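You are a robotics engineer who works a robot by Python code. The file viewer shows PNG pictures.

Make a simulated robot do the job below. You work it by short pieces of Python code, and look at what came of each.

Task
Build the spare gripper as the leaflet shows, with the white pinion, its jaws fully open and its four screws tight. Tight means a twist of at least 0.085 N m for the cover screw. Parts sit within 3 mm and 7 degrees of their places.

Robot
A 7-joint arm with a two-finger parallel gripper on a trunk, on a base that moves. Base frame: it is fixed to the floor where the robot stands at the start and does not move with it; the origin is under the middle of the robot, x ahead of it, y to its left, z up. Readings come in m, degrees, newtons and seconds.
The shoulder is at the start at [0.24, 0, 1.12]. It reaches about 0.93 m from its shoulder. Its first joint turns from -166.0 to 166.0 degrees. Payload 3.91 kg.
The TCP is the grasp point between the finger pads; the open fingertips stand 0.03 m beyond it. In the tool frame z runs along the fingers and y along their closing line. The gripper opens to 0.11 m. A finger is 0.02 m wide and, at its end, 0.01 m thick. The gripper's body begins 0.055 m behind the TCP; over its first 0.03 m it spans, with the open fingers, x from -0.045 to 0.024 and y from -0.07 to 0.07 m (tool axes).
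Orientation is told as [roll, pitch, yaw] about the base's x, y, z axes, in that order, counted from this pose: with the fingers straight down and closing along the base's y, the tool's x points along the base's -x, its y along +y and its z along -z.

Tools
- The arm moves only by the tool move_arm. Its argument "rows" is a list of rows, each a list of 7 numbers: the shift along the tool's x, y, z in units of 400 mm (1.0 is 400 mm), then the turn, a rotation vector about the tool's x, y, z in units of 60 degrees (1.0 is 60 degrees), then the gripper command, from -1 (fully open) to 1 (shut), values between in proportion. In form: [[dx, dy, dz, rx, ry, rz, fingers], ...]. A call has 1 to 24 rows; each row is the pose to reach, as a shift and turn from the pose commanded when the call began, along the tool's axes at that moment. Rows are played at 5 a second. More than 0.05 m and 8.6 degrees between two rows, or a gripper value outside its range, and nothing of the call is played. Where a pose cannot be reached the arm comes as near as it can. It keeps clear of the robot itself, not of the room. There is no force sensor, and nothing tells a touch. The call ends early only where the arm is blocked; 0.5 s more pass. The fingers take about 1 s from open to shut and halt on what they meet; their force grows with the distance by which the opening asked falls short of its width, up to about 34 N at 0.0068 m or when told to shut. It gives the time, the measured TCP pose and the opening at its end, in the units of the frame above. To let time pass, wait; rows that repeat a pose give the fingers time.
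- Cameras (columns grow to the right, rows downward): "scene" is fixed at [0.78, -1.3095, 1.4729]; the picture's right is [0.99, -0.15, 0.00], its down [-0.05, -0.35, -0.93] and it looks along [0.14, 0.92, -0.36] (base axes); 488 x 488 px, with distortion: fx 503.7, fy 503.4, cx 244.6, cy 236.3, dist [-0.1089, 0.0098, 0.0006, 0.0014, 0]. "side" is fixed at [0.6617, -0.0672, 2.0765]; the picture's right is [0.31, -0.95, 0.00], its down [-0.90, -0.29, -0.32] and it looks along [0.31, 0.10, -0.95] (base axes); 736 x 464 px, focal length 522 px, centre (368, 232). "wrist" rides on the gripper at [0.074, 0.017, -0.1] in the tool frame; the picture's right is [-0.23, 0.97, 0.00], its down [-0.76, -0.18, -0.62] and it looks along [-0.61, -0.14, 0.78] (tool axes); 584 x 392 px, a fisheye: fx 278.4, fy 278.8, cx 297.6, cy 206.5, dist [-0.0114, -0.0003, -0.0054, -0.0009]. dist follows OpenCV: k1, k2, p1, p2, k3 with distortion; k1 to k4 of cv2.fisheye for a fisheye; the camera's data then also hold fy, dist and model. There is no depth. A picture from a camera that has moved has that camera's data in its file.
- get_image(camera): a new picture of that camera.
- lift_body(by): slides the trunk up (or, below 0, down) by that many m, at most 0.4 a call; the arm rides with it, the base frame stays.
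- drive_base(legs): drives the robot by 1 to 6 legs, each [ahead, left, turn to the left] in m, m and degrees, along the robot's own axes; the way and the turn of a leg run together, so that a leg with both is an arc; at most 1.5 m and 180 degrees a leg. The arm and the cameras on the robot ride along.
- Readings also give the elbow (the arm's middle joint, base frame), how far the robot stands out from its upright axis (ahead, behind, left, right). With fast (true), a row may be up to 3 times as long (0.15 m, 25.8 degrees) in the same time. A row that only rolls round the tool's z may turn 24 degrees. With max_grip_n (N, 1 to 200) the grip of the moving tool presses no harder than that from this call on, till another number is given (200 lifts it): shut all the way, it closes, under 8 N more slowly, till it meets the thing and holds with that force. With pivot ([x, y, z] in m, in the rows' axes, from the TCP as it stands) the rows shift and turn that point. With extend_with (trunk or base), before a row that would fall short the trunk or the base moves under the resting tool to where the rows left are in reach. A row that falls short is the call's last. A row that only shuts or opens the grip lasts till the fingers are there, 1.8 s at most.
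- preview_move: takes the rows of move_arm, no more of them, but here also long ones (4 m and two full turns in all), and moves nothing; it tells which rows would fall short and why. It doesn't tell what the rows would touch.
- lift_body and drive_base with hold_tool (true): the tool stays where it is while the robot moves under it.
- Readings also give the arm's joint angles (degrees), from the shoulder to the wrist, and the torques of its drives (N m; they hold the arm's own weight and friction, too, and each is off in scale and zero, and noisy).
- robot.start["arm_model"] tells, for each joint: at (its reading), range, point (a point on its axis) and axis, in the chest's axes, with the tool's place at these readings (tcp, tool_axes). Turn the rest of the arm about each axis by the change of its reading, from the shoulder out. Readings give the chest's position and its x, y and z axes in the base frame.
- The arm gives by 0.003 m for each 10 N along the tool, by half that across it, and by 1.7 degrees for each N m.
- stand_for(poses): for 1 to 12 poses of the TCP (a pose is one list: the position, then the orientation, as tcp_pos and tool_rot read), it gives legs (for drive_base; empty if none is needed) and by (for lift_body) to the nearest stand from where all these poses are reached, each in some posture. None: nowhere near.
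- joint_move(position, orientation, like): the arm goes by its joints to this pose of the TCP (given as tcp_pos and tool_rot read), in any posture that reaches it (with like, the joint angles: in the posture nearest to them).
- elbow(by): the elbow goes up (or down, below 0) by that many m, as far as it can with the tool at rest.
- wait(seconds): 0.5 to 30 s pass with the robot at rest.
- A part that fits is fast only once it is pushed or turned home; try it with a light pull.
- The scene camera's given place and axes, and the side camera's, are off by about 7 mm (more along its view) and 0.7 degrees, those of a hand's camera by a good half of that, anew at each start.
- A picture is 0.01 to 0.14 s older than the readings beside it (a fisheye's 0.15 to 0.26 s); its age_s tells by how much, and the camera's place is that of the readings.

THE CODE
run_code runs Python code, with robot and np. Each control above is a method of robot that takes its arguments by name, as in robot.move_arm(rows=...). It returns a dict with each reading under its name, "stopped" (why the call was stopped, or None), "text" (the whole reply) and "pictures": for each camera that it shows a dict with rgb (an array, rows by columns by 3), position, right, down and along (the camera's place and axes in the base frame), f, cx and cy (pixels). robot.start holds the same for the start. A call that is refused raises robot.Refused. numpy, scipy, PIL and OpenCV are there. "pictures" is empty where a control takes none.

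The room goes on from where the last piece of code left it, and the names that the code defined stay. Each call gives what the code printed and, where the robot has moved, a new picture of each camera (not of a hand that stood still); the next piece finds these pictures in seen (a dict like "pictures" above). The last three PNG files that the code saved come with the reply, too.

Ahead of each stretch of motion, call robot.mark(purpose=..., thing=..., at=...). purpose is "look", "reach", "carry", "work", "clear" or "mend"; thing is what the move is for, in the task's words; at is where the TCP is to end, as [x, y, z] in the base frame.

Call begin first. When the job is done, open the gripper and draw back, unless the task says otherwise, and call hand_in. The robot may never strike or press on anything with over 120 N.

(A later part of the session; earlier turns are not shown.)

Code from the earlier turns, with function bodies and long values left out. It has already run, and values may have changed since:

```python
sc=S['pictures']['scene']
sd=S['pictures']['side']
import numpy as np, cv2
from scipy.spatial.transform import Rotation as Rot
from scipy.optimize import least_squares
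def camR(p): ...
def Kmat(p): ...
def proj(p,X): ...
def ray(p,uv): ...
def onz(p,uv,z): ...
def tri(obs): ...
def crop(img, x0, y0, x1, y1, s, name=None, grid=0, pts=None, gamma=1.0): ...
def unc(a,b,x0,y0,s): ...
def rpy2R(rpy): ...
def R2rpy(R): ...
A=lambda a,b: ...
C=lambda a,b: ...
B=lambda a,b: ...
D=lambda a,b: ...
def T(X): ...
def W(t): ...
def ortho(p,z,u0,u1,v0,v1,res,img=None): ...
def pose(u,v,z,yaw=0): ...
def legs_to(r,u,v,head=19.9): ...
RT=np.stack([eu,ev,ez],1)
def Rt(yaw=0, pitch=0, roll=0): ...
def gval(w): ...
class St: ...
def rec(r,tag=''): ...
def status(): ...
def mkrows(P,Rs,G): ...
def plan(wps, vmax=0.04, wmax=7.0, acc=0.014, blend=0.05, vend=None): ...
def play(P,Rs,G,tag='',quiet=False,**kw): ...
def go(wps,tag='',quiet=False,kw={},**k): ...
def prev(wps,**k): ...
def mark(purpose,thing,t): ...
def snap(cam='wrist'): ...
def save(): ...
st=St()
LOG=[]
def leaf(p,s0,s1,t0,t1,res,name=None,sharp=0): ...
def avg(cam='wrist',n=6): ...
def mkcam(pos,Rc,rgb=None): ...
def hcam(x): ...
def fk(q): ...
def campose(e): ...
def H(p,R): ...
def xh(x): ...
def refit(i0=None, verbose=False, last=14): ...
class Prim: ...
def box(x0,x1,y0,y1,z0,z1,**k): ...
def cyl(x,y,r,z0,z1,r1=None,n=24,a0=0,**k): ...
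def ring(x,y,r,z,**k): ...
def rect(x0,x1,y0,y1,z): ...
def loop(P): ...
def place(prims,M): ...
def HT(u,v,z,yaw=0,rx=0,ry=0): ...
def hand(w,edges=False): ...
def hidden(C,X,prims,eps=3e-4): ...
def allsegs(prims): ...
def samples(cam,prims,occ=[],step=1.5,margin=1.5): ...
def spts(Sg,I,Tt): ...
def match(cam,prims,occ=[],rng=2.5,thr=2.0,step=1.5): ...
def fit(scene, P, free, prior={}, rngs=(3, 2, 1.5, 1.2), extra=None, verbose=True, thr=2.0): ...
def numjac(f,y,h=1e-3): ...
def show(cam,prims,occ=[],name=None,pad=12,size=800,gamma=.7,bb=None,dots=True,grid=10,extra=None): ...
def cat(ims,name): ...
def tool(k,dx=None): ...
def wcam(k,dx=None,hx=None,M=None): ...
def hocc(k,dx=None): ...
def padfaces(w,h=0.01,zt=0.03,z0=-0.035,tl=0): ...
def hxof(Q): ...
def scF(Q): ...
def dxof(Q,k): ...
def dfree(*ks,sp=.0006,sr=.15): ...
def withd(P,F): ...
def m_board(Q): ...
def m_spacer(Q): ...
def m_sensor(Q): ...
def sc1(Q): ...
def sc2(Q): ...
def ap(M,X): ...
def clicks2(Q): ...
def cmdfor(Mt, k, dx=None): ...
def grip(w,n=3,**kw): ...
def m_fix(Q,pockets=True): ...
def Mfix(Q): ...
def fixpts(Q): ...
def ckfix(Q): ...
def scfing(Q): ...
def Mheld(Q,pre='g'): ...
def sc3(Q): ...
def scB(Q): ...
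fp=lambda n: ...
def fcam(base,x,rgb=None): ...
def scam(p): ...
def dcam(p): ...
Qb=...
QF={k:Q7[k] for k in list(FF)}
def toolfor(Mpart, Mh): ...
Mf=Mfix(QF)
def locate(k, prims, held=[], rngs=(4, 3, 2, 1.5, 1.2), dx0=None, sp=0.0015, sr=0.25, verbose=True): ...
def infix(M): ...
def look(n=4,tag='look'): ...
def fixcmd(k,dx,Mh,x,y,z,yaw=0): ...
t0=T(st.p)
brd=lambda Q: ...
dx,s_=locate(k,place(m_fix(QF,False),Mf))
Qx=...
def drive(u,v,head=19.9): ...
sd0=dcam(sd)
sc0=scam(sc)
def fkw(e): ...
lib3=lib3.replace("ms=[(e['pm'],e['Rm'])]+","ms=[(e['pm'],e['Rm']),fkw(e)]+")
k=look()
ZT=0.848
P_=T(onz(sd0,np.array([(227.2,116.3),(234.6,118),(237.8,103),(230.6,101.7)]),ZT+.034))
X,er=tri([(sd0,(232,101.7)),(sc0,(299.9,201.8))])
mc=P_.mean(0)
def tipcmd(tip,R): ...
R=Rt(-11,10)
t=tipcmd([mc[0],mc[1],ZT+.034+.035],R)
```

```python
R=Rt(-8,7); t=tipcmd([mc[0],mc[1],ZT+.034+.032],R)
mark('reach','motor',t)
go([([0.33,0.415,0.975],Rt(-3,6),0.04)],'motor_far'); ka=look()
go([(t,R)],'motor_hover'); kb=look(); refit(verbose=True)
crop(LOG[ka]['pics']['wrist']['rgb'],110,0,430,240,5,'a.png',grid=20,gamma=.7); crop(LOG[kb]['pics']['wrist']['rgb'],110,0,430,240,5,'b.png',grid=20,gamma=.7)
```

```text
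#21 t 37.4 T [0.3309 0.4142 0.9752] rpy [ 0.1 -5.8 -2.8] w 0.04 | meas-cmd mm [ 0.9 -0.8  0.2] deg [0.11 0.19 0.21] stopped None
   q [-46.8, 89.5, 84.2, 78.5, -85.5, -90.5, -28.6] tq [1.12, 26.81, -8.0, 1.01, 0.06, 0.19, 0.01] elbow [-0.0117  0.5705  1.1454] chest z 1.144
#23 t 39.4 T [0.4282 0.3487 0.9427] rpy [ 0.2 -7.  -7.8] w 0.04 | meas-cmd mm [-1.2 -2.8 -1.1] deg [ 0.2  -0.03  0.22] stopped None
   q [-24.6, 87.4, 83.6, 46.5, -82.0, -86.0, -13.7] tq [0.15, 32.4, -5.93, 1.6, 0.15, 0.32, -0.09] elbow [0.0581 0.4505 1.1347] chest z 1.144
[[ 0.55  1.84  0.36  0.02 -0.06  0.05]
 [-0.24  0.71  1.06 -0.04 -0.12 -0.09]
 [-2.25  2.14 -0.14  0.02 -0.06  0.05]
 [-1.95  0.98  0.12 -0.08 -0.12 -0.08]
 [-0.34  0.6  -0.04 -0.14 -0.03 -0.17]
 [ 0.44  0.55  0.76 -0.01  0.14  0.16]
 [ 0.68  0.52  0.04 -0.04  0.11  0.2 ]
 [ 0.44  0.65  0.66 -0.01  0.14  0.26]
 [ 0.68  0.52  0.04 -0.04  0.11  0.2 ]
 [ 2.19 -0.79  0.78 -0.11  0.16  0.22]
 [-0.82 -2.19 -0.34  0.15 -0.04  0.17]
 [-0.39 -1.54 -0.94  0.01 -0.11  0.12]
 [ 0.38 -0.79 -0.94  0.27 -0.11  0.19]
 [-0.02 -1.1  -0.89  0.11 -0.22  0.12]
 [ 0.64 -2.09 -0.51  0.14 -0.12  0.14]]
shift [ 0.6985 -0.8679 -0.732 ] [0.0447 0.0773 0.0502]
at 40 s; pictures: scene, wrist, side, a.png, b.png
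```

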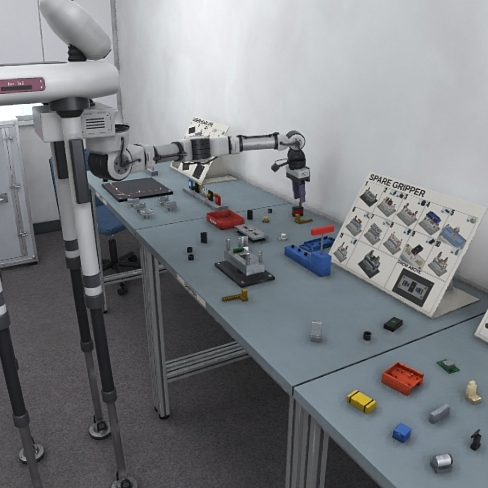

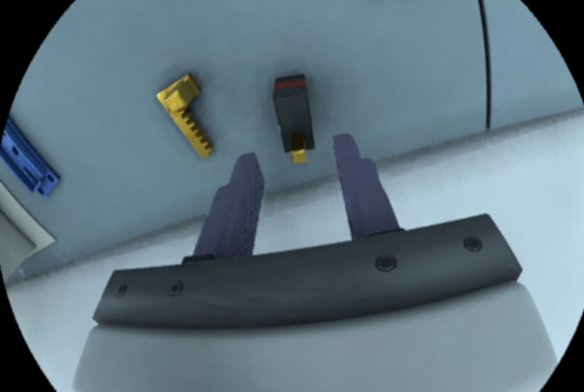

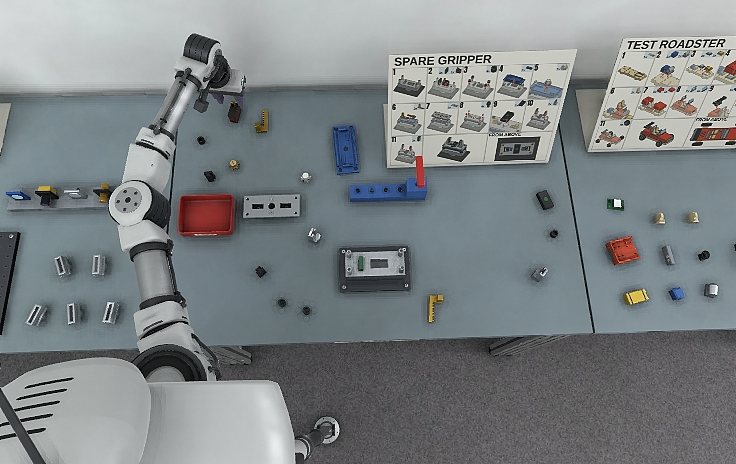

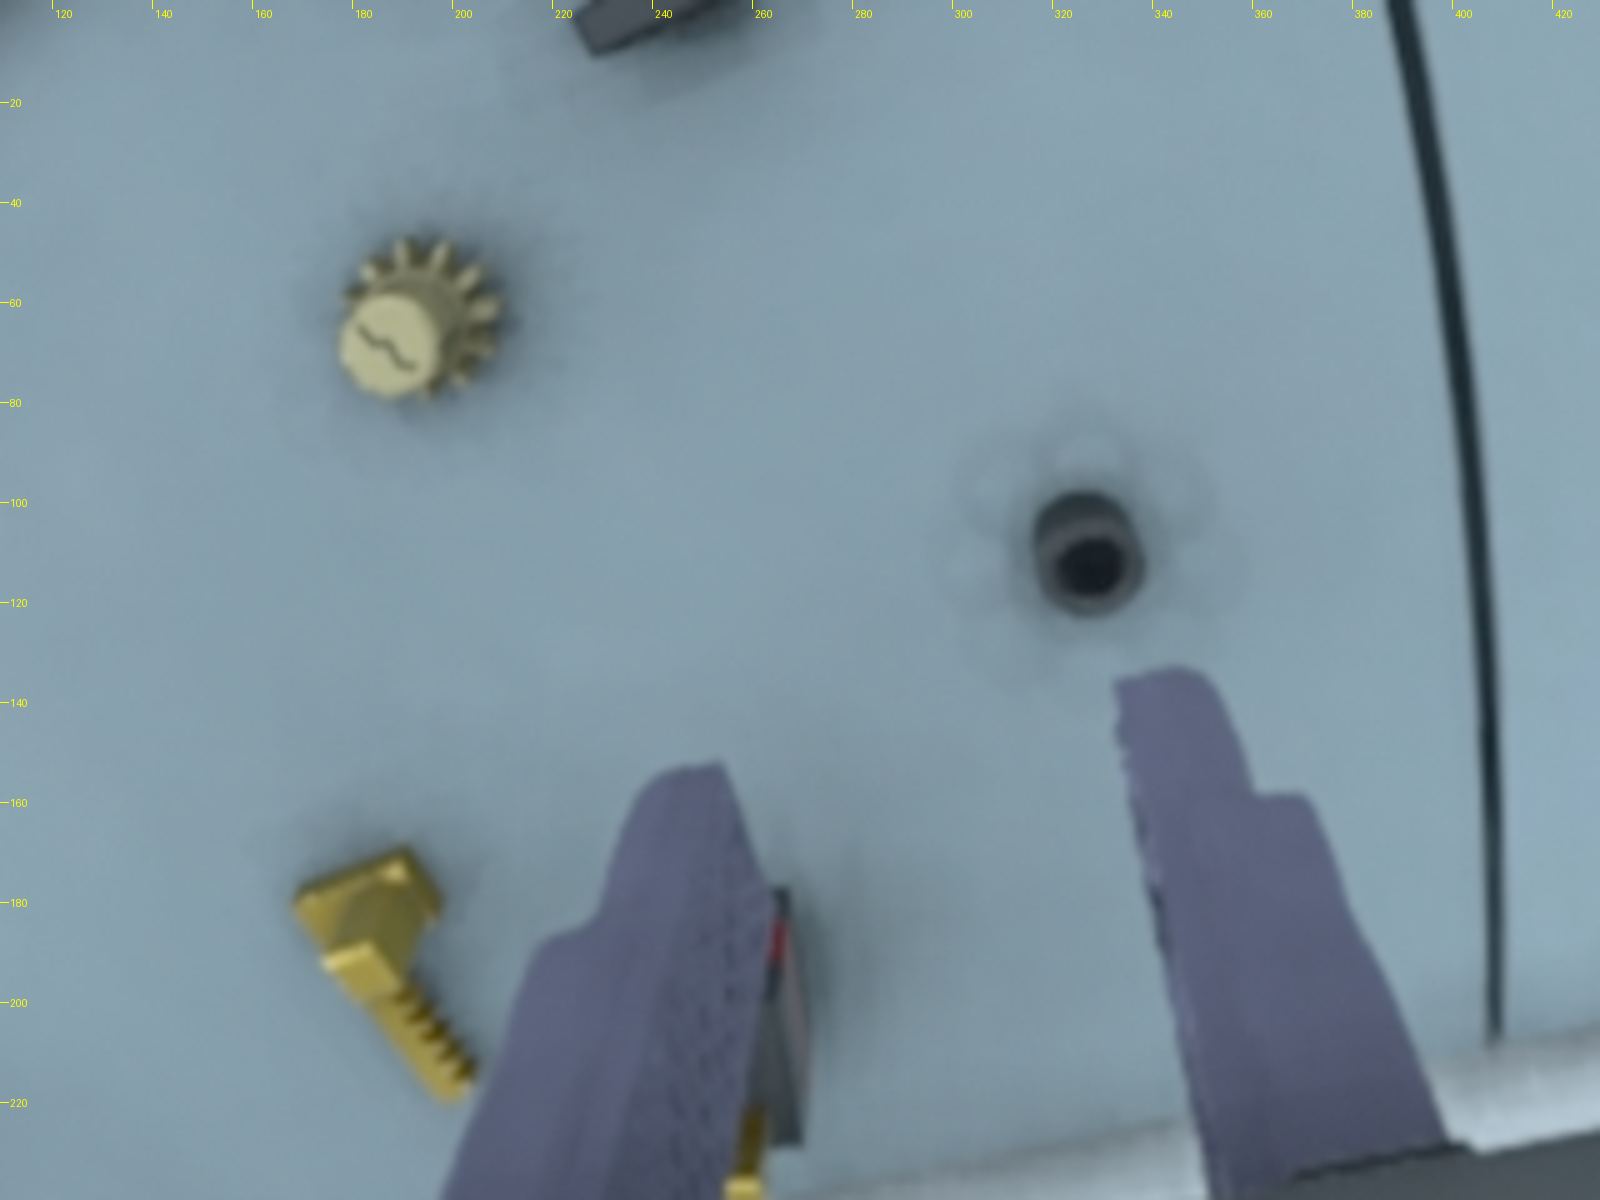

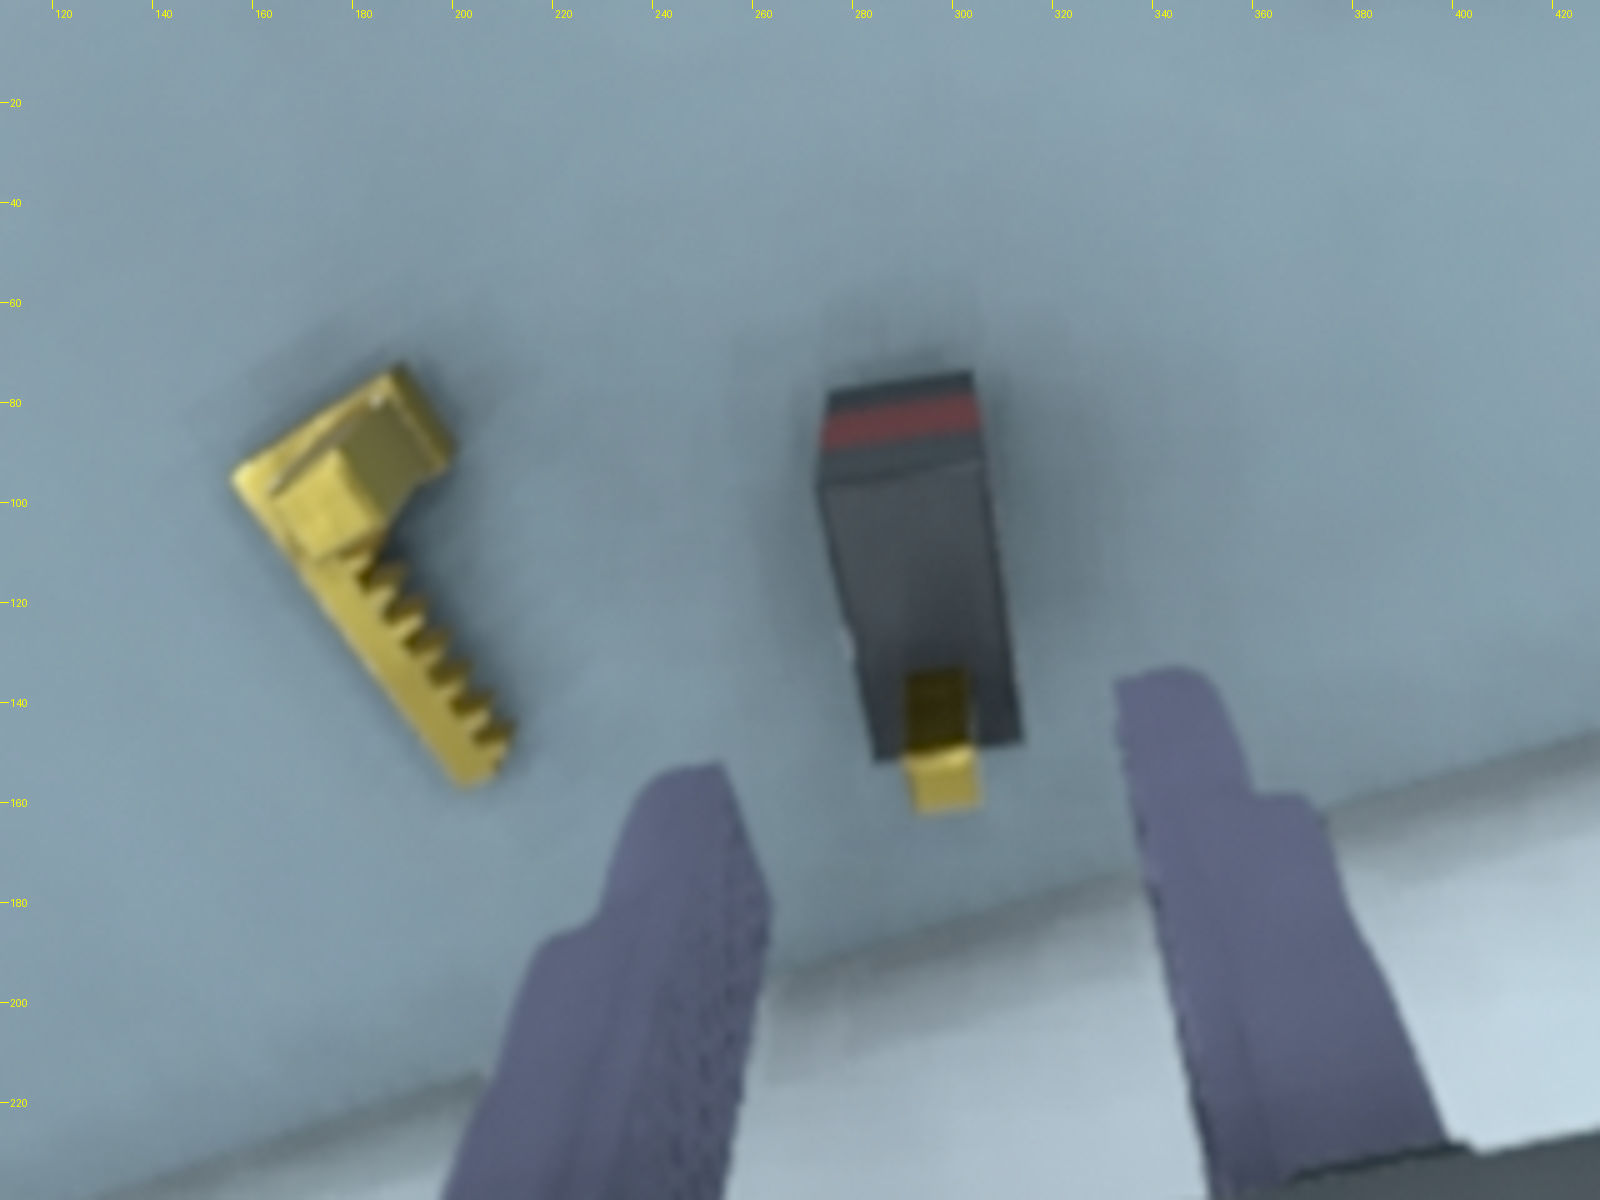

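```python
U5=lambda a,b:unc(a,b,110,0,5)
ca,cb=wcam(ka),wcam(kb)
for n,a,b in[('rack base',(408,846),(401,360)),('rack end',(447,1106),(465,790)),('rack corner',(293,908),(231,478)),('rack post',(371,942),(336,451)),('mot far',(803,1145),(1025,743)),('mot bot',(789,886),(973,370))]:
    X,er=tri([(ca,U5(*a)),(cb,U5(*b))]); print(n,T(X),er)
def m_motor(Q):
    L,Wd,Hh=Q['tL']/2,Q['tW']/2,Q['tH']; s=Q['ts']/2
    return [box(-L,L,-Wd,Wd,0,Hh),box(Q['tx']-s,Q['tx']+s,-s,s,Hh,Hh+Q['th'])]
def ckm(Q):
    L,Wd,Hh=Q['tL']/2,Q['tW']/2,Q['tH']; s=Q['ts']/2; x=Q['tx']; h=Hh+Q['th']; M=HT(Q['tu'],Q['tv'],Q['zt'],Q['tyaw'])
    X=ap(M,[[-L,-Wd,0],[-L,Wd,0],[-L,-Wd,Hh],[-L,Wd,Hh],[L,-Wd,Hh],[L,Wd,Hh],[x-s,-s,h],[x-s,s,h],[x+s,s,h],[x+s,-s,h],[x-s,-s,Hh],[x-s,s,Hh]])
    uv=[U5(*p) for p in[(828,391),(973,370),(815,488),(986,457),(875,764),(1025,743),(905,757),(973,745),(983,805),(916,815),(907,675),(968,665)]]
    return np.r_[(proj(wcam(kb,dxof(Q,kb)),X)-uv).ravel(),(proj(wcam(ka,dxof(Q,ka)),X[[5,1]])-[U5(803,1145),U5(789,886)]).ravel()]/.4
def pfit(f,P,free,prior={}):
    names=list(free); x0=np.array([prior.get(k,P[k]) for k in names],float); sg=np.array([free[k] for k in names],float); mk=lambda y:{**P,**dict(zip(names,x0+y*sg))}
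    s=least_squares(lambda y:np.r_[f(mk(y)),y],(np.array([P[k] for k in names])-x0)/sg); Q=mk(s.x); sd_=np.sqrt(np.diag(np.linalg.inv(s.jac.T@s.jac)))*sg
    print(' '.join('%s=%.4f(%.4f)'%(k,Q[k],e) for k,e in zip(names,sd_))); print('res',np.round(f(Q),1)); return Q
F=dict(tu=.01,tv=.01,zt=.002,tyaw=5,tL=.002,tW=.001,tH=.003,tx=.001,ts=.002,th=.005,**dfree(ka,kb,sp=.0006,sr=.12))
Pm=withd(dict(tu=.433,tv=.351,zt=.848,tyaw=-8,tL=.04,tW=.02,tH=.035,tx=.01,ts=.008,th=.022),F)
Qm=pfit(ckm,Pm,F)
scm=lambda Q:[(wcam(k,dxof(Q,k)),place(m_motor(Q),HT(Q['tu'],Q['tv'],Q['zt'],Q['tyaw'])),hocc(k,dxof(Q,k))) for k in(ka,kb)]
Qm=fit(scm,Qm,F,prior=Pm,rngs=(1.5,1.2)); show(*scm(Qm)[1],name='a.png',size=1000)
```

```text
rack base [0.3759 0.2935 0.8494] [array([ 1.05, -0.15]), array([-1.52,  0.28])]
rack end [0.441  0.2667 0.8561] [array([ 0.7 , -0.12]), array([-1.02,  0.22])]
rack corner [0.3775 0.2641 0.8557] [array([ 0.55, -0.17]), array([-0.79,  0.27])]
rack post [0.3788 0.2912 0.8749] [array([ 1.05, -0.22]), array([-1.6,  0.4])]
mot far [0.4477 0.3557 0.8853] [array([1.62, 0.69]), array([-2.62, -0.92])]
mot bot [0.4103 0.3644 0.8505] [array([1.48, 0.42]), array([-2.23, -0.49])]
tu=0.4281(0.0010) tv=0.3503(0.0006) zt=0.8493(0.0015) tyaw=-12.5821(0.2644) tL=0.0399(0.0005) tW=0.0197(0.0003) tH=0.0338(0.0006) tx=0.0112(0.0003) ts=0.0080(0.0002) th=0.0186(0.0004) dx22=0.0005(0.0005) dy22=0.0012(0.0005) dz22=0.0001(0.0005) ra22=0.0732(0.1156) rb22=-0.0386(0.1143) rc22=0.1246(0.1152) dx24=-0.0005(0.0005) dy24=-0.0012(0.0005) dz24=-0.0002(0.0006) ra24=-0.0298(0.1116) rb24=0.0325(0.1171) rc24=-0.0145(0.1189)
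res [ 0.3  0.3 -0.1 -0.3 -0.1 -1.1 -0.3  1.4  0.4 -0.3  0.6 -0.  -0.4  0.2  0.5  1.4  0.1 -0.6 -0.2 -1.  -1.5 -0.4 -0.1  0.2  1.6  0.4 -0.1 -0.2]
tu=0.4281(0.0010) tv=0.3507(0.0006) zt=0.8490(0.0015) tyaw=-12.7089(0.1674) tL=0.0400(0.0005) tW=0.0201(0.0002) tH=0.0349(0.0005) tx=0.0102(0.0003) ts=0.0077(0.0002) th=0.0198(0.0004) dx22=0.0006(0.0005) dy22=0.0012(0.0005) dz22=0.0001(0.0005) ra22=0.0957(0.1100) rb22=-0.0415(0.1133) rc22=0.1537(0.1109) dx24=-0.0005(0.0005) dy24=-0.0008(0.0005) dz24=-0.0002(0.0005) ra24=-0.0002(0.0903) rb24=-0.0048(0.1136) rc24=-0.0441(0.1147)
  n 87 mad 0.27;  n 236 mad 0.11;
at 40 s; pictures: a.png
```

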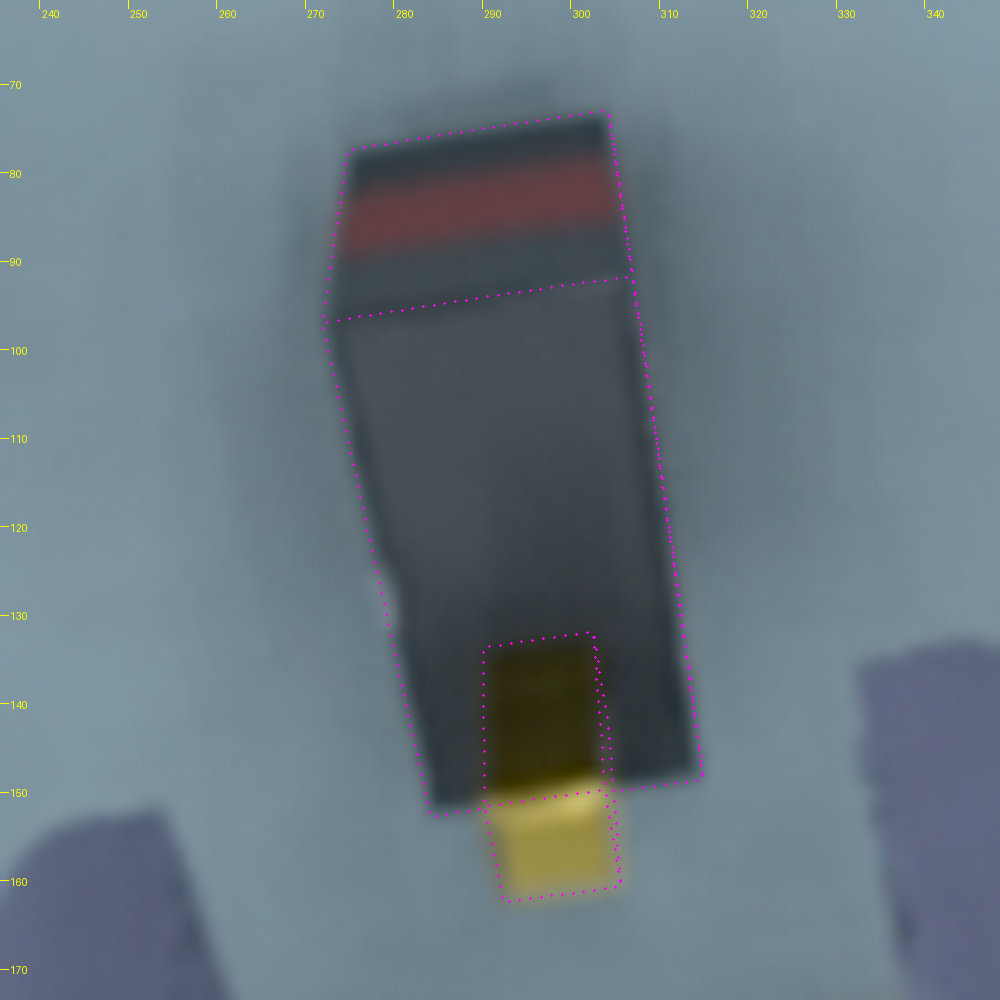

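```python
ZT=0.849
Rg=Rt(Qm['tyaw'],7); tg=tipcmd([Qm['tu'],Qm['tv'],Qm['zt']+Qm['tH']-.008],Rg); Mg=H(W(tg),Rg)
t,R=cmdfor(Mg,kb,dxof(Qm,kb)); print(t)
Mh0=np.linalg.inv(Mg)@HT(Qm['tu'],Qm['tv'],Qm['zt'],Qm['tyaw']); print(Mh0)
mark('reach','motor',t)
go([(t+[0,0,.02],R),(t,R)],'motor_down',acc=0.008,quiet=True,blend=0.01); grip(None,1); kg=look()
def Mheld2(Q,M0): return M0@H([Q['gx'],Q['gy'],Q['gz']],Rot.from_euler('xyz',[Q['ga'],Q['gb'],Q['gc']],degrees=True).as_matrix())
G0=dict(gx=0.,gy=0.,gz=0.,ga=0.,gb=0.,gc=0.)
def inhand(ks,model,Q,M0,free,rngs=(4,3,2,1.5,1.2),P0=None,dw=.001):
    f=lambda Q:[(wcam(k,M=np.eye(4)),place(model(Q),Mheld2(Q,M0)),hand(LOG[k]['w']+dw)) for k in ks]
    Qo=fit(f,{**Q,**G0,**(P0 or {})},free,prior=G0,rngs=rngs); return Qo,f(Qo)
Qh,s_=inhand([kg],m_motor,Qm,Mh0,dict(gx=.002,gy=.001,gz=.001,ga=.5,gb=.7,gc=.5))
show(*s_[0],name='a.png',size=1000)
```

```text
[0.425  0.3523 0.9059]
[[-0.9925  0.     -0.1219  0.0033]
 [-0.      1.      0.     -0.    ]
 [ 0.1219  0.     -0.9925  0.0567]
 [ 0.      0.      0.      1.    ]]
#26 t 41.8 T [0.4242 0.3516 0.9056] rpy [ -0.3  -6.9 -12.6] w 0.019 | meas-cmd mm [-0.8 -0.7 -0.3] deg [-0.27  0.16  0.03] stopped None
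   q [-26.0, 85.3, 86.4, 48.1, -83.3, -82.5, -9.3] tq [0.9, 31.95, -5.83, 1.24, 0.12, 0.1, 0.03] elbow [0.0535 0.4596 1.1174] chest z 1.1438
gx=0.0007(0.0001) gy=-0.0000(0.0001) gz=-0.0003(0.0002) ga=-0.0993(0.1648) gb=-0.1722(0.1871) gc=-0.2759(0.1673)
  n 229 mad 0.21;
at 42 s; pictures: scene, wrist, side, a.png
```

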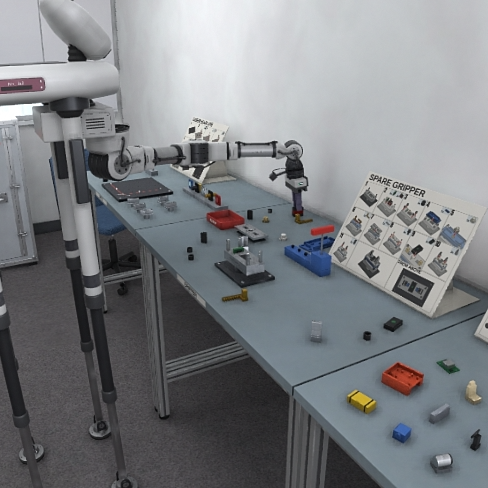

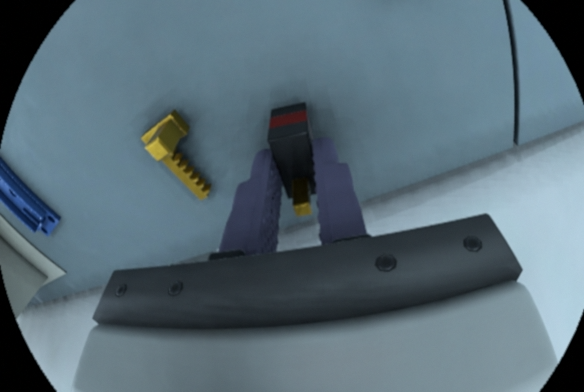

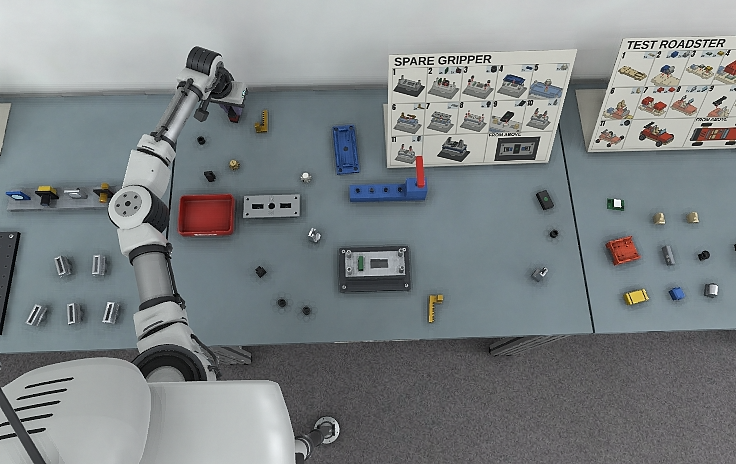

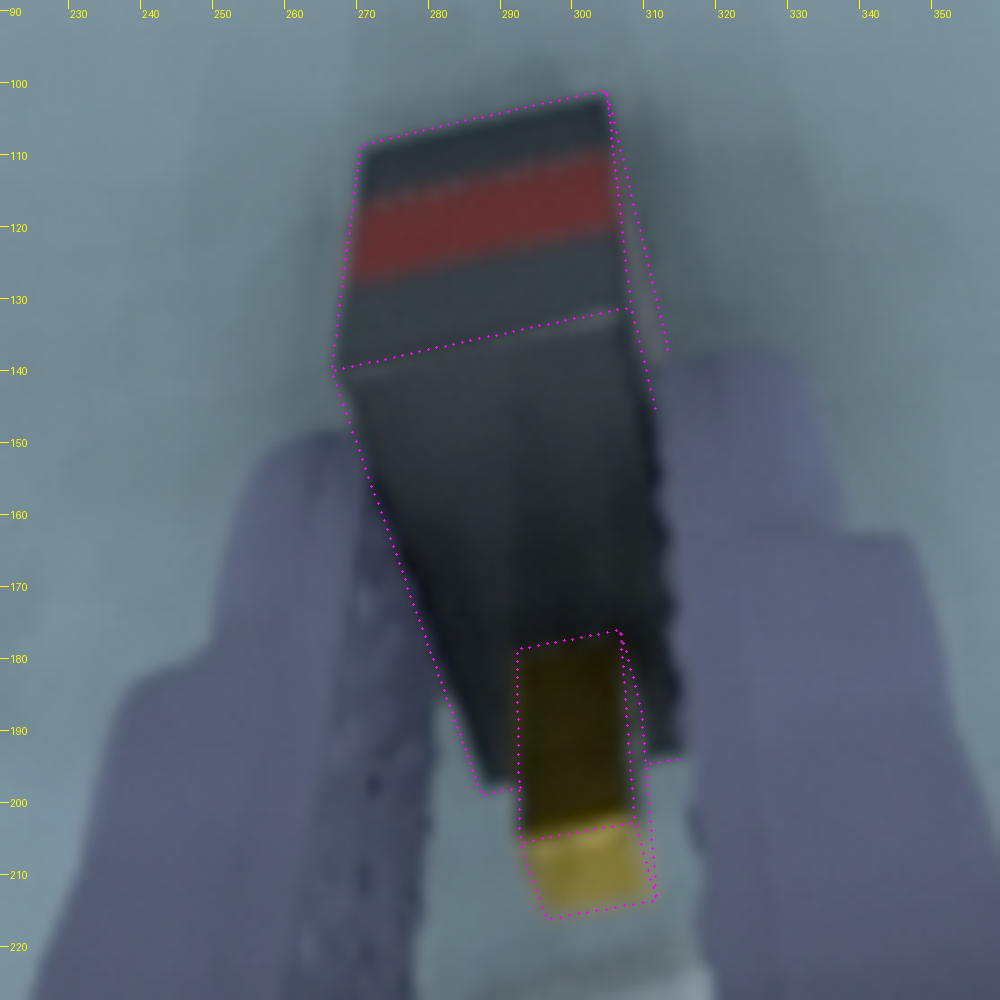

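```python
Mhm=Mheld2(Qh,Mh0); t0=T(st.p)
wp=[(t0+[0,0,0.07],None),([0.25,0.38,1.02],Rt(25,7)),([0.044,0.40,1.02],Rt(90,7))]
prev(wp)
mark('carry','motor',[-0.003,-0.016,1.02])
go(wp,'motor_up'); r=drive(-0.57,-0.08); k=look(); refit(verbose=True)
dx,s_=locate(k,place(m_fix(QF),Mf),place(m_motor(Qm),Mhm),rngs=(6,4,3,2,1.5,1.2),sp=.003)
show(*s_,name='a.png',size=1200)
```

```text
19 rows; every row is in reach
#28 t 46.6 T [0.0426 0.4013 1.0195] rpy [ 0.  -6.7 89.9] w 0.019 | meas-cmd mm [-1.4  1.3 -0.5] deg [-0.3  0.  -0.1] stopped None
   q [-76.8, 101.3, 80.3, 135.2, -101.3, -94.4, -148.8] tq [0.39, 16.5, -7.31, -0.91, 0.17, -0.11, -0.02] elbow [-0.1735  0.6682  1.2238] chest z 1.1448
#29 t 50.4 T [-0.0034 -0.0157  1.0193] rpy [ 0.  -6.7 89.9] w 0.019 | meas-cmd mm [-2.4  3.3 -0.7] deg [-0.3   0.   -0.19] stopped None
   q [-76.7, 101.3, 80.3, 135.1, -101.3, -94.5, -148.7] tq [0.31, 17.21, -7.03, -0.74, 0.06, -0.05, 0.03] elbow [-0.2176  0.2512  1.2223] chest z 1.1466
base [-0.5682 -0.0837  0.    ] 20.2 20.07121539907981
[[ 0.06  1.01 -0.57 -0.01 -0.01  0.06]
 [-0.77 -0.39  0.38  0.01  0.02 -0.07]
 [ 0.76 -0.29  0.43 -0.01 -0.01  0.06]
 [ 0.13  0.71 -0.52  0.02 -0.01  0.03]
 [-0.18 -1.04  0.28  0.01  0.   -0.09]]
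shift [-3.3996  1.2383 -0.1297] [-0.2676 -0.0961 -0.247 ]
dx30=0.0022(0.0002) dy30=0.0006(0.0001) dz30=0.0010(0.0002) ra30=-0.0762(0.0776) rb30=0.0405(0.0934) rc30=-0.0732(0.0489)
  n 426 mad 0.19;
at 51 s; pictures: scene, wrist, side, a.png
```

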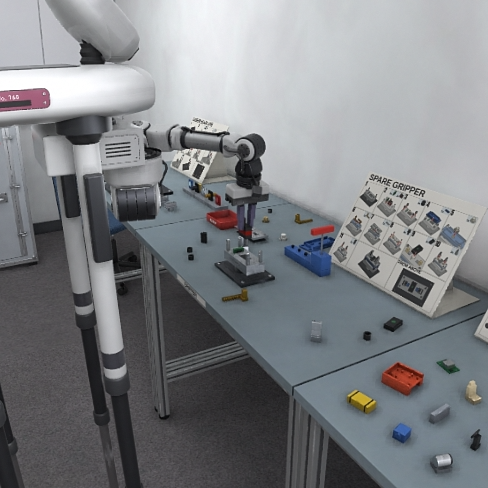

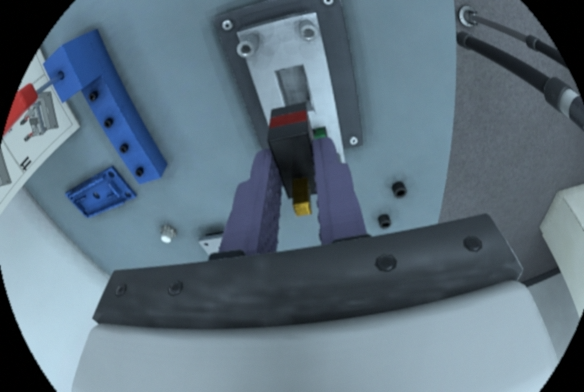

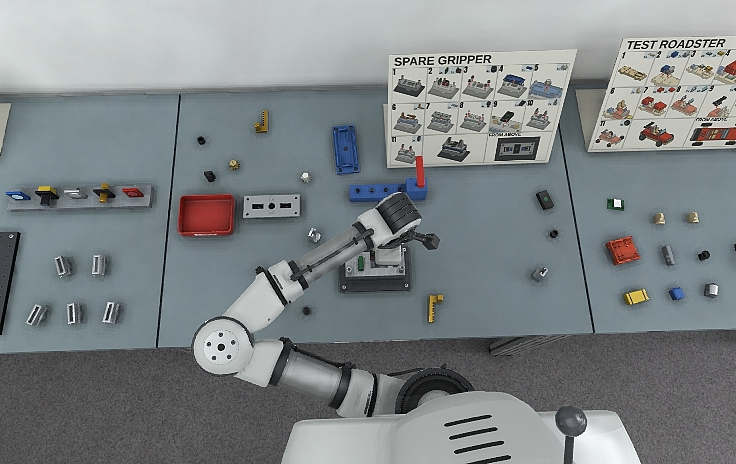

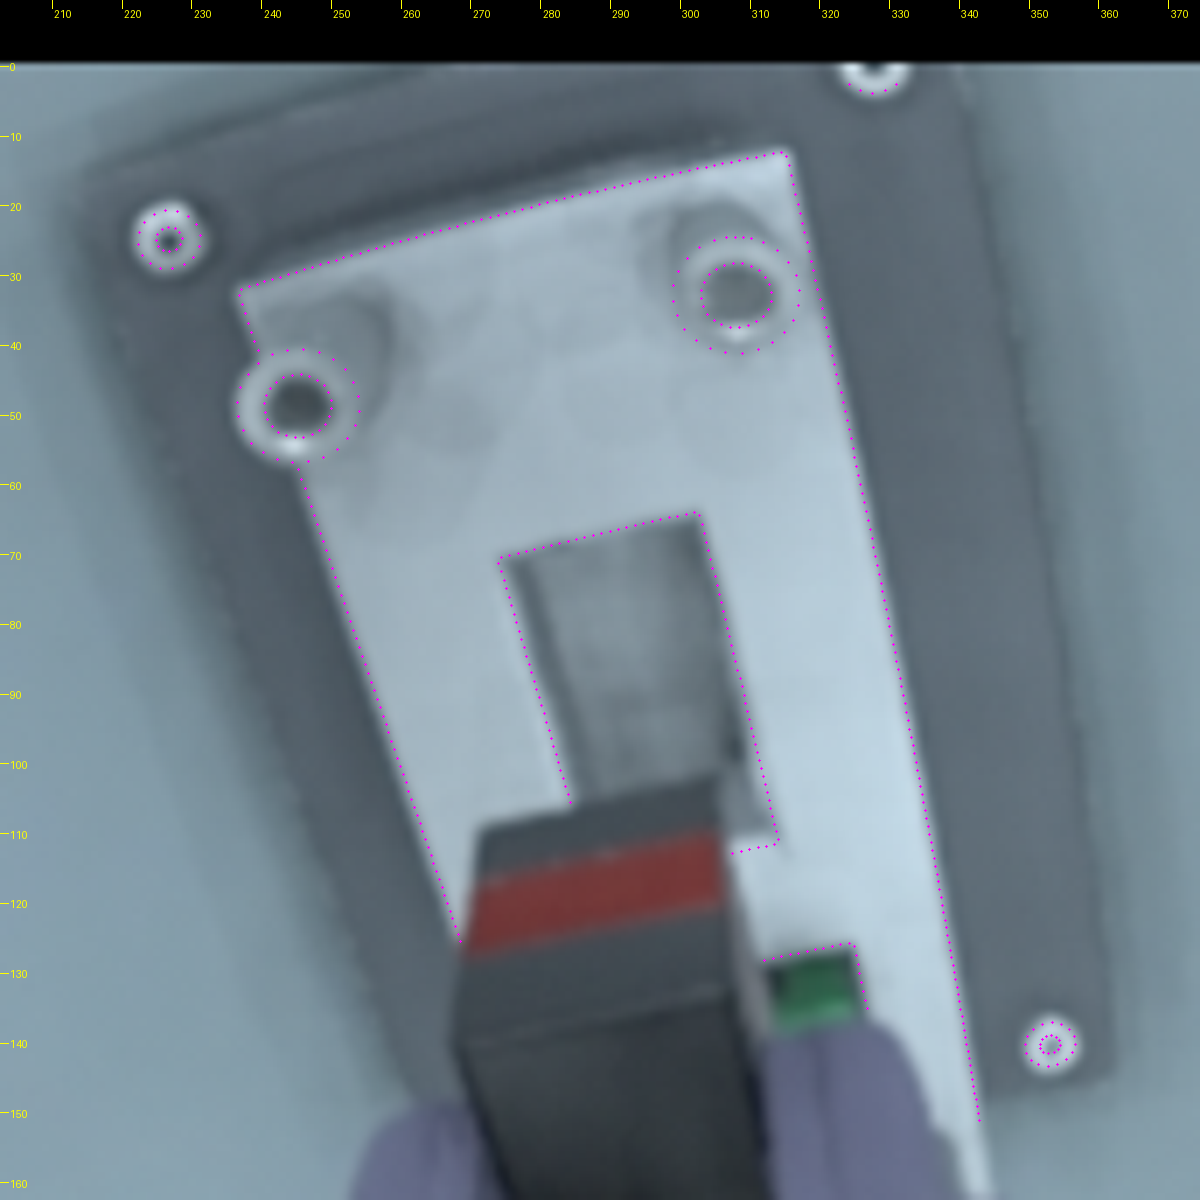

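```python
Qh,s_=inhand([k],m_motor,Qm,Mh0,dict(gx=.002,gy=.001,gz=.001,ga=.5,gb=.7,gc=.5),rngs=(1.5,1.2),P0={n:Qh[n] for n in G0})
Mhm=Mheld2(dict(Qh,ga=0,gc=0,gb=0),Mh0)
t,R=fixcmd(k,dx,Mhm,0,-.0098,.004,90); print(t)
mark('carry','motor',t)
go([(t+[0,0,.02],R),(t,R)],'motor_over',acc=0.012,blend=.015); k=look()
dx,s_=locate(k,place(m_fix(QF),Mf),place(m_motor(Qm),Mhm),dx0=dx); print(infix(tool(k,dx)@Mhm))
show(s_[0],place(m_fix(QF),Mf)+place(m_motor(Qm),tool(k,dx)@Mhm),hocc(k,dx),bb=[215,30,365,180],size=1100,name='a.png')
```

```text
gx=0.0006(0.0001) gy=0.0001(0.0001) gz=-0.0001(0.0002) ga=0.0524(0.1345) gb=-0.5838(0.2351) gc=-0.2962(0.1695)
  n 212 mad 0.20;
[-0.005  -0.0203  0.9629]
#31 t 52.8 T [-0.0043 -0.0196  0.9645] rpy [-0.2 -7.3 89.9] w 0.019 | meas-cmd mm [0.6 0.7 1.6] deg [ 0.22 -0.16 -0.11] stopped None
   q [-75.4, 97.6, 89.2, 136.9, -92.1, -91.2, -151.2] tq [-0.35, 16.61, -6.75, 0.06, 0.14, -0.04, 0.0] elbow [-0.2098  0.2522  1.1953] chest z 1.1454
dx32=0.0025(0.0001) dy32=0.0015(0.0000) dz32=0.0004(0.0001) ra32=-0.1432(0.0470) rb32=0.0443(0.0610) rc32=-0.1655(0.0363)
  n 478 mad 0.19;
(array([ 0.3 , -9.01,  3.4 ]), array([ 0.  ,  0.07, 89.91]))
at 53 s; pictures: scene, wrist, side, a.png
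```

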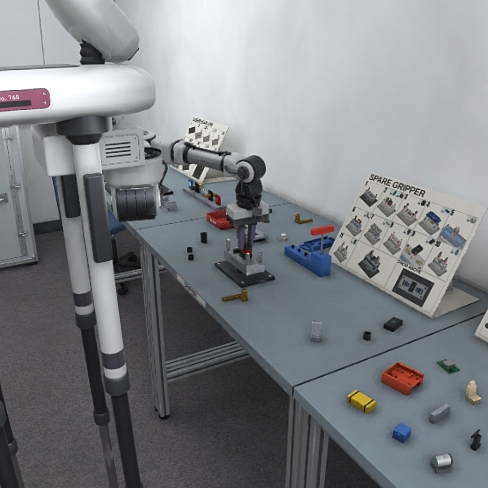

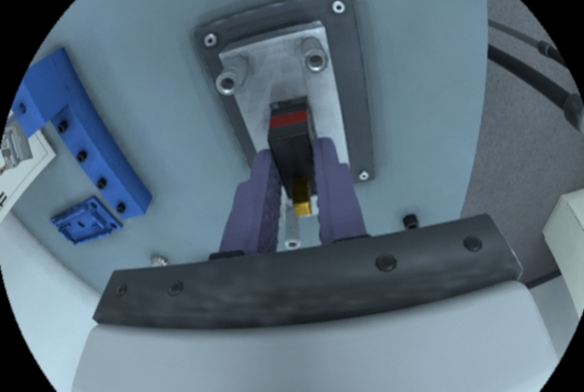

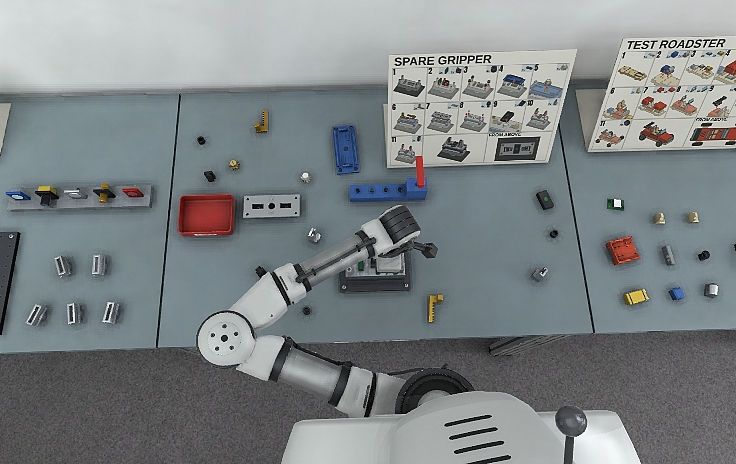

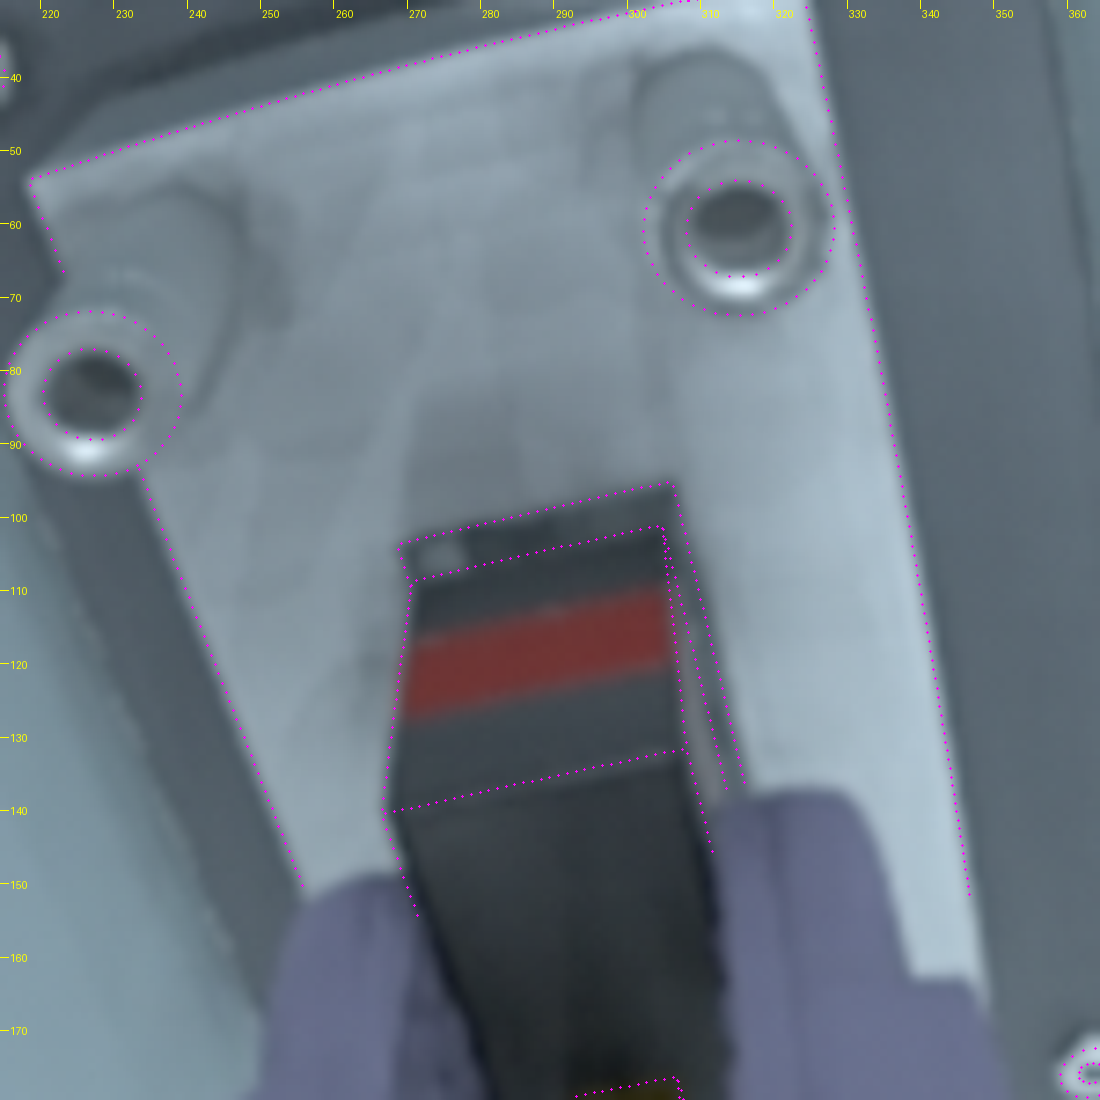

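```python
t1,R=fixcmd(k,dx,Mhm,0,-.0100,.002,90); t2,_=fixcmd(k,dx,Mhm,0,-.0100,-.0255,90)
mark('carry','motor',t2)
go([(t1,R),(t2,R)],'motor_in',acc=0.003,vmax=0.008,blend=0.001); k=look(); status()
dx,s_=locate(k,place(m_fix(QF,False),Mf),place(m_motor(Qm),Mhm),dx0=dx); print(infix(tool(k,dx)@Mhm))
Qh2,_=inhand([k],lambda Q:[box(-.02,.02,-.01,.01,.026,Q['tH'],use='t')]+m_motor(Q)[1:],Qm,Mh0,dict(gx=.002,gy=.001,gz=.001),rngs=(2,1.5,1.2),P0={n:Qh[n] for n in('gx','gy','gz')})
print(infix(tool(k,dx)@Mheld2(Qh2,Mh0)))
show(s_[0],place(m_fix(QF),Mf)+place(m_motor(Qm),tool(k,dx)@Mhm),hocc(k,dx),bb=[215,70,365,220],size=1100,name='a.png')
```

```text
#33 t 54.7 T [-0.0054 -0.0192  0.937 ] rpy [-0.3 -7.2 90.1] w 0.019 | meas-cmd mm [-0.1  2.1  3. ] deg [ 0.06 -0.25 -0.02] stopped None
   q [-74.8, 96.1, 93.8, 137.1, -87.7, -89.2, -152.0] tq [1.63, 15.1, -5.64, 1.21, -0.06, 0.29, -0.01] elbow [-0.2078  0.2542  1.1808] chest z 1.1459
#34 t 55.2 T [-0.0054 -0.0193  0.9371] rpy [-0.3 -7.3 90.1] w 0.019 | meas-cmd mm [-0.1  2.   3.1] deg [ 0.16 -0.25 -0.02] stopped None
   q [-74.8, 96.1, 93.8, 137.2, -87.6, -89.2, -152.1] tq [1.49, 15.98, -5.69, 1.08, -0.26, 0.34, 0.0] elbow [-0.2078  0.2542  1.1808] chest z 1.1459
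dx34=0.0022(0.0000) dy34=0.0019(0.0000) dz34=0.0021(0.0001) ra34=-0.0817(0.0414) rb34=-0.0894(0.0533) rc34=-0.2182(0.0390)
  n 426 mad 0.19;
(array([ -0.15,  -9.56, -23.76]), array([-0.13, -0.06, 89.95]))
gx=0.0002(0.0002) gy=0.0000(0.0001) gz=-0.0002(0.0003)
  n 155 mad 0.21;
(array([ -0.06,  -9.96, -23.81]), array([-0.13, -0.06, 89.95]))
at 55 s; pictures: scene, wrist, side, a.png
```

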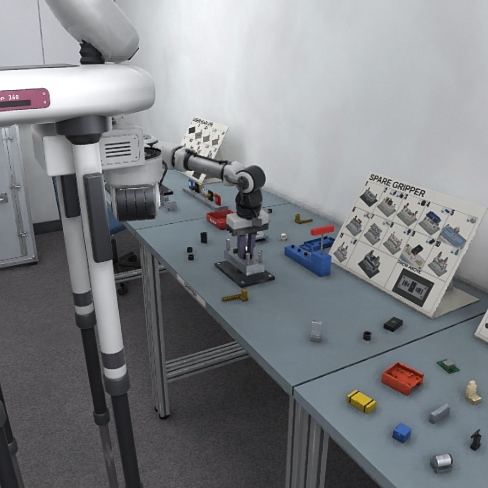

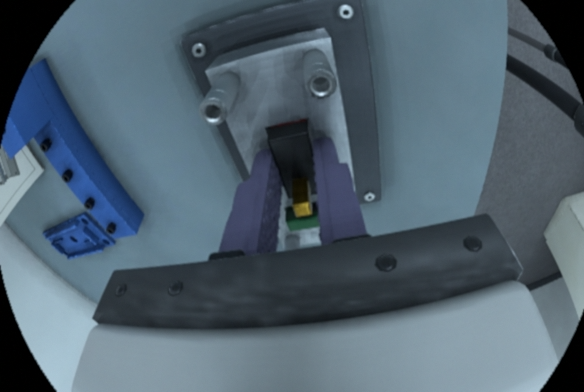

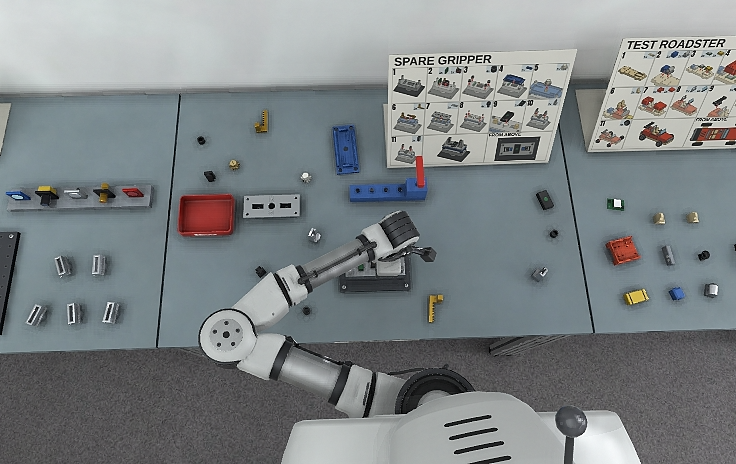

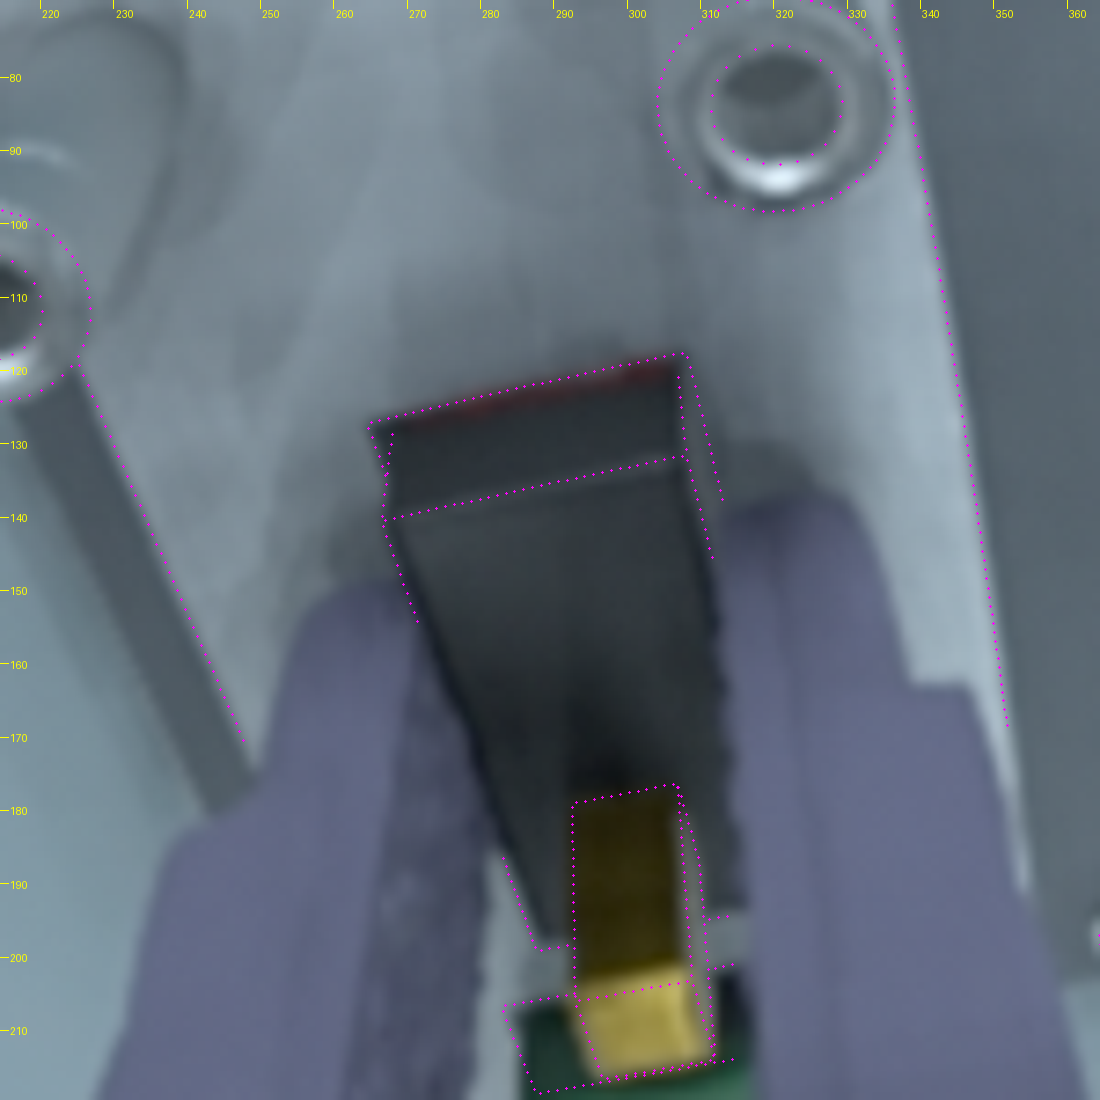

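```python
for e in LOG[-2:]: e['contact']=True
t=T(st.p)-[0,0,.003]; mark('work','motor',t)
go([(t,None)],'motor_push',acc=0.002); k=look(); status()
for e in LOG[-2:]: e['contact']=True
dx,s_=locate(k,place(m_fix(QF,False),Mf),place(m_motor(Qm),Mhm),dx0=np.array(dx)+[0,0,.003,0,0,0],sp=.003)
Qh2,_=inhand([k],lambda Q:[box(-.02,.02,-.01,.01,.026,Q['tH'],use='t')]+m_motor(Q)[1:],Qm,Mh0,dict(gx=.002,gy=.001,gz=.001),rngs=(2,1.5,1.2),P0={n:Qh[n] for n in('gx','gy','gz')})
print(infix(tool(k,dx)@Mheld2(Qh2,Mh0)))
```

```text
#35 t 55.8 T [-0.0054 -0.0192  0.937 ] rpy [-0.4 -7.2 89.8] w 0.019 | meas-cmd mm [-0.1  2.1  6. ] deg [ 0.06 -0.35 -0.33] stopped None
   q [-74.9, 95.9, 93.9, 137.1, -87.6, -89.1, -151.9] tq [0.79, 14.22, -4.2, 0.48, 0.07, 0.37, -0.06] elbow [-0.2068  0.2515  1.1843] chest z 1.1476
#36 t 56.3 T [-0.0054 -0.0192  0.937 ] rpy [-0.2 -7.2 90. ] w 0.019 | meas-cmd mm [-0.1  2.1  6. ] deg [ 0.06 -0.15 -0.11] stopped None
   q [-74.9, 95.9, 93.9, 137.0, -87.6, -89.2, -151.9] tq [1.1, 14.76, -3.93, 0.71, 0.0, 0.4, 0.01] elbow [-0.2068  0.2515  1.1843] chest z 1.1475
dx36=0.0023(0.0000) dy36=0.0020(0.0000) dz36=0.0050(0.0001) ra36=-0.2377(0.0424) rb36=-0.0792(0.0546) rc36=-0.2333(0.0390)
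  n 425 mad 0.19;
gx=0.0003(0.0002) gy=-0.0000(0.0001) gz=-0.0003(0.0003)
  n 157 mad 0.20;
(array([ -0.03,  -9.95, -24.  ]), array([-0.12,  0.09, 89.93]))
at 56 s; pictures: scene, wrist, side
```

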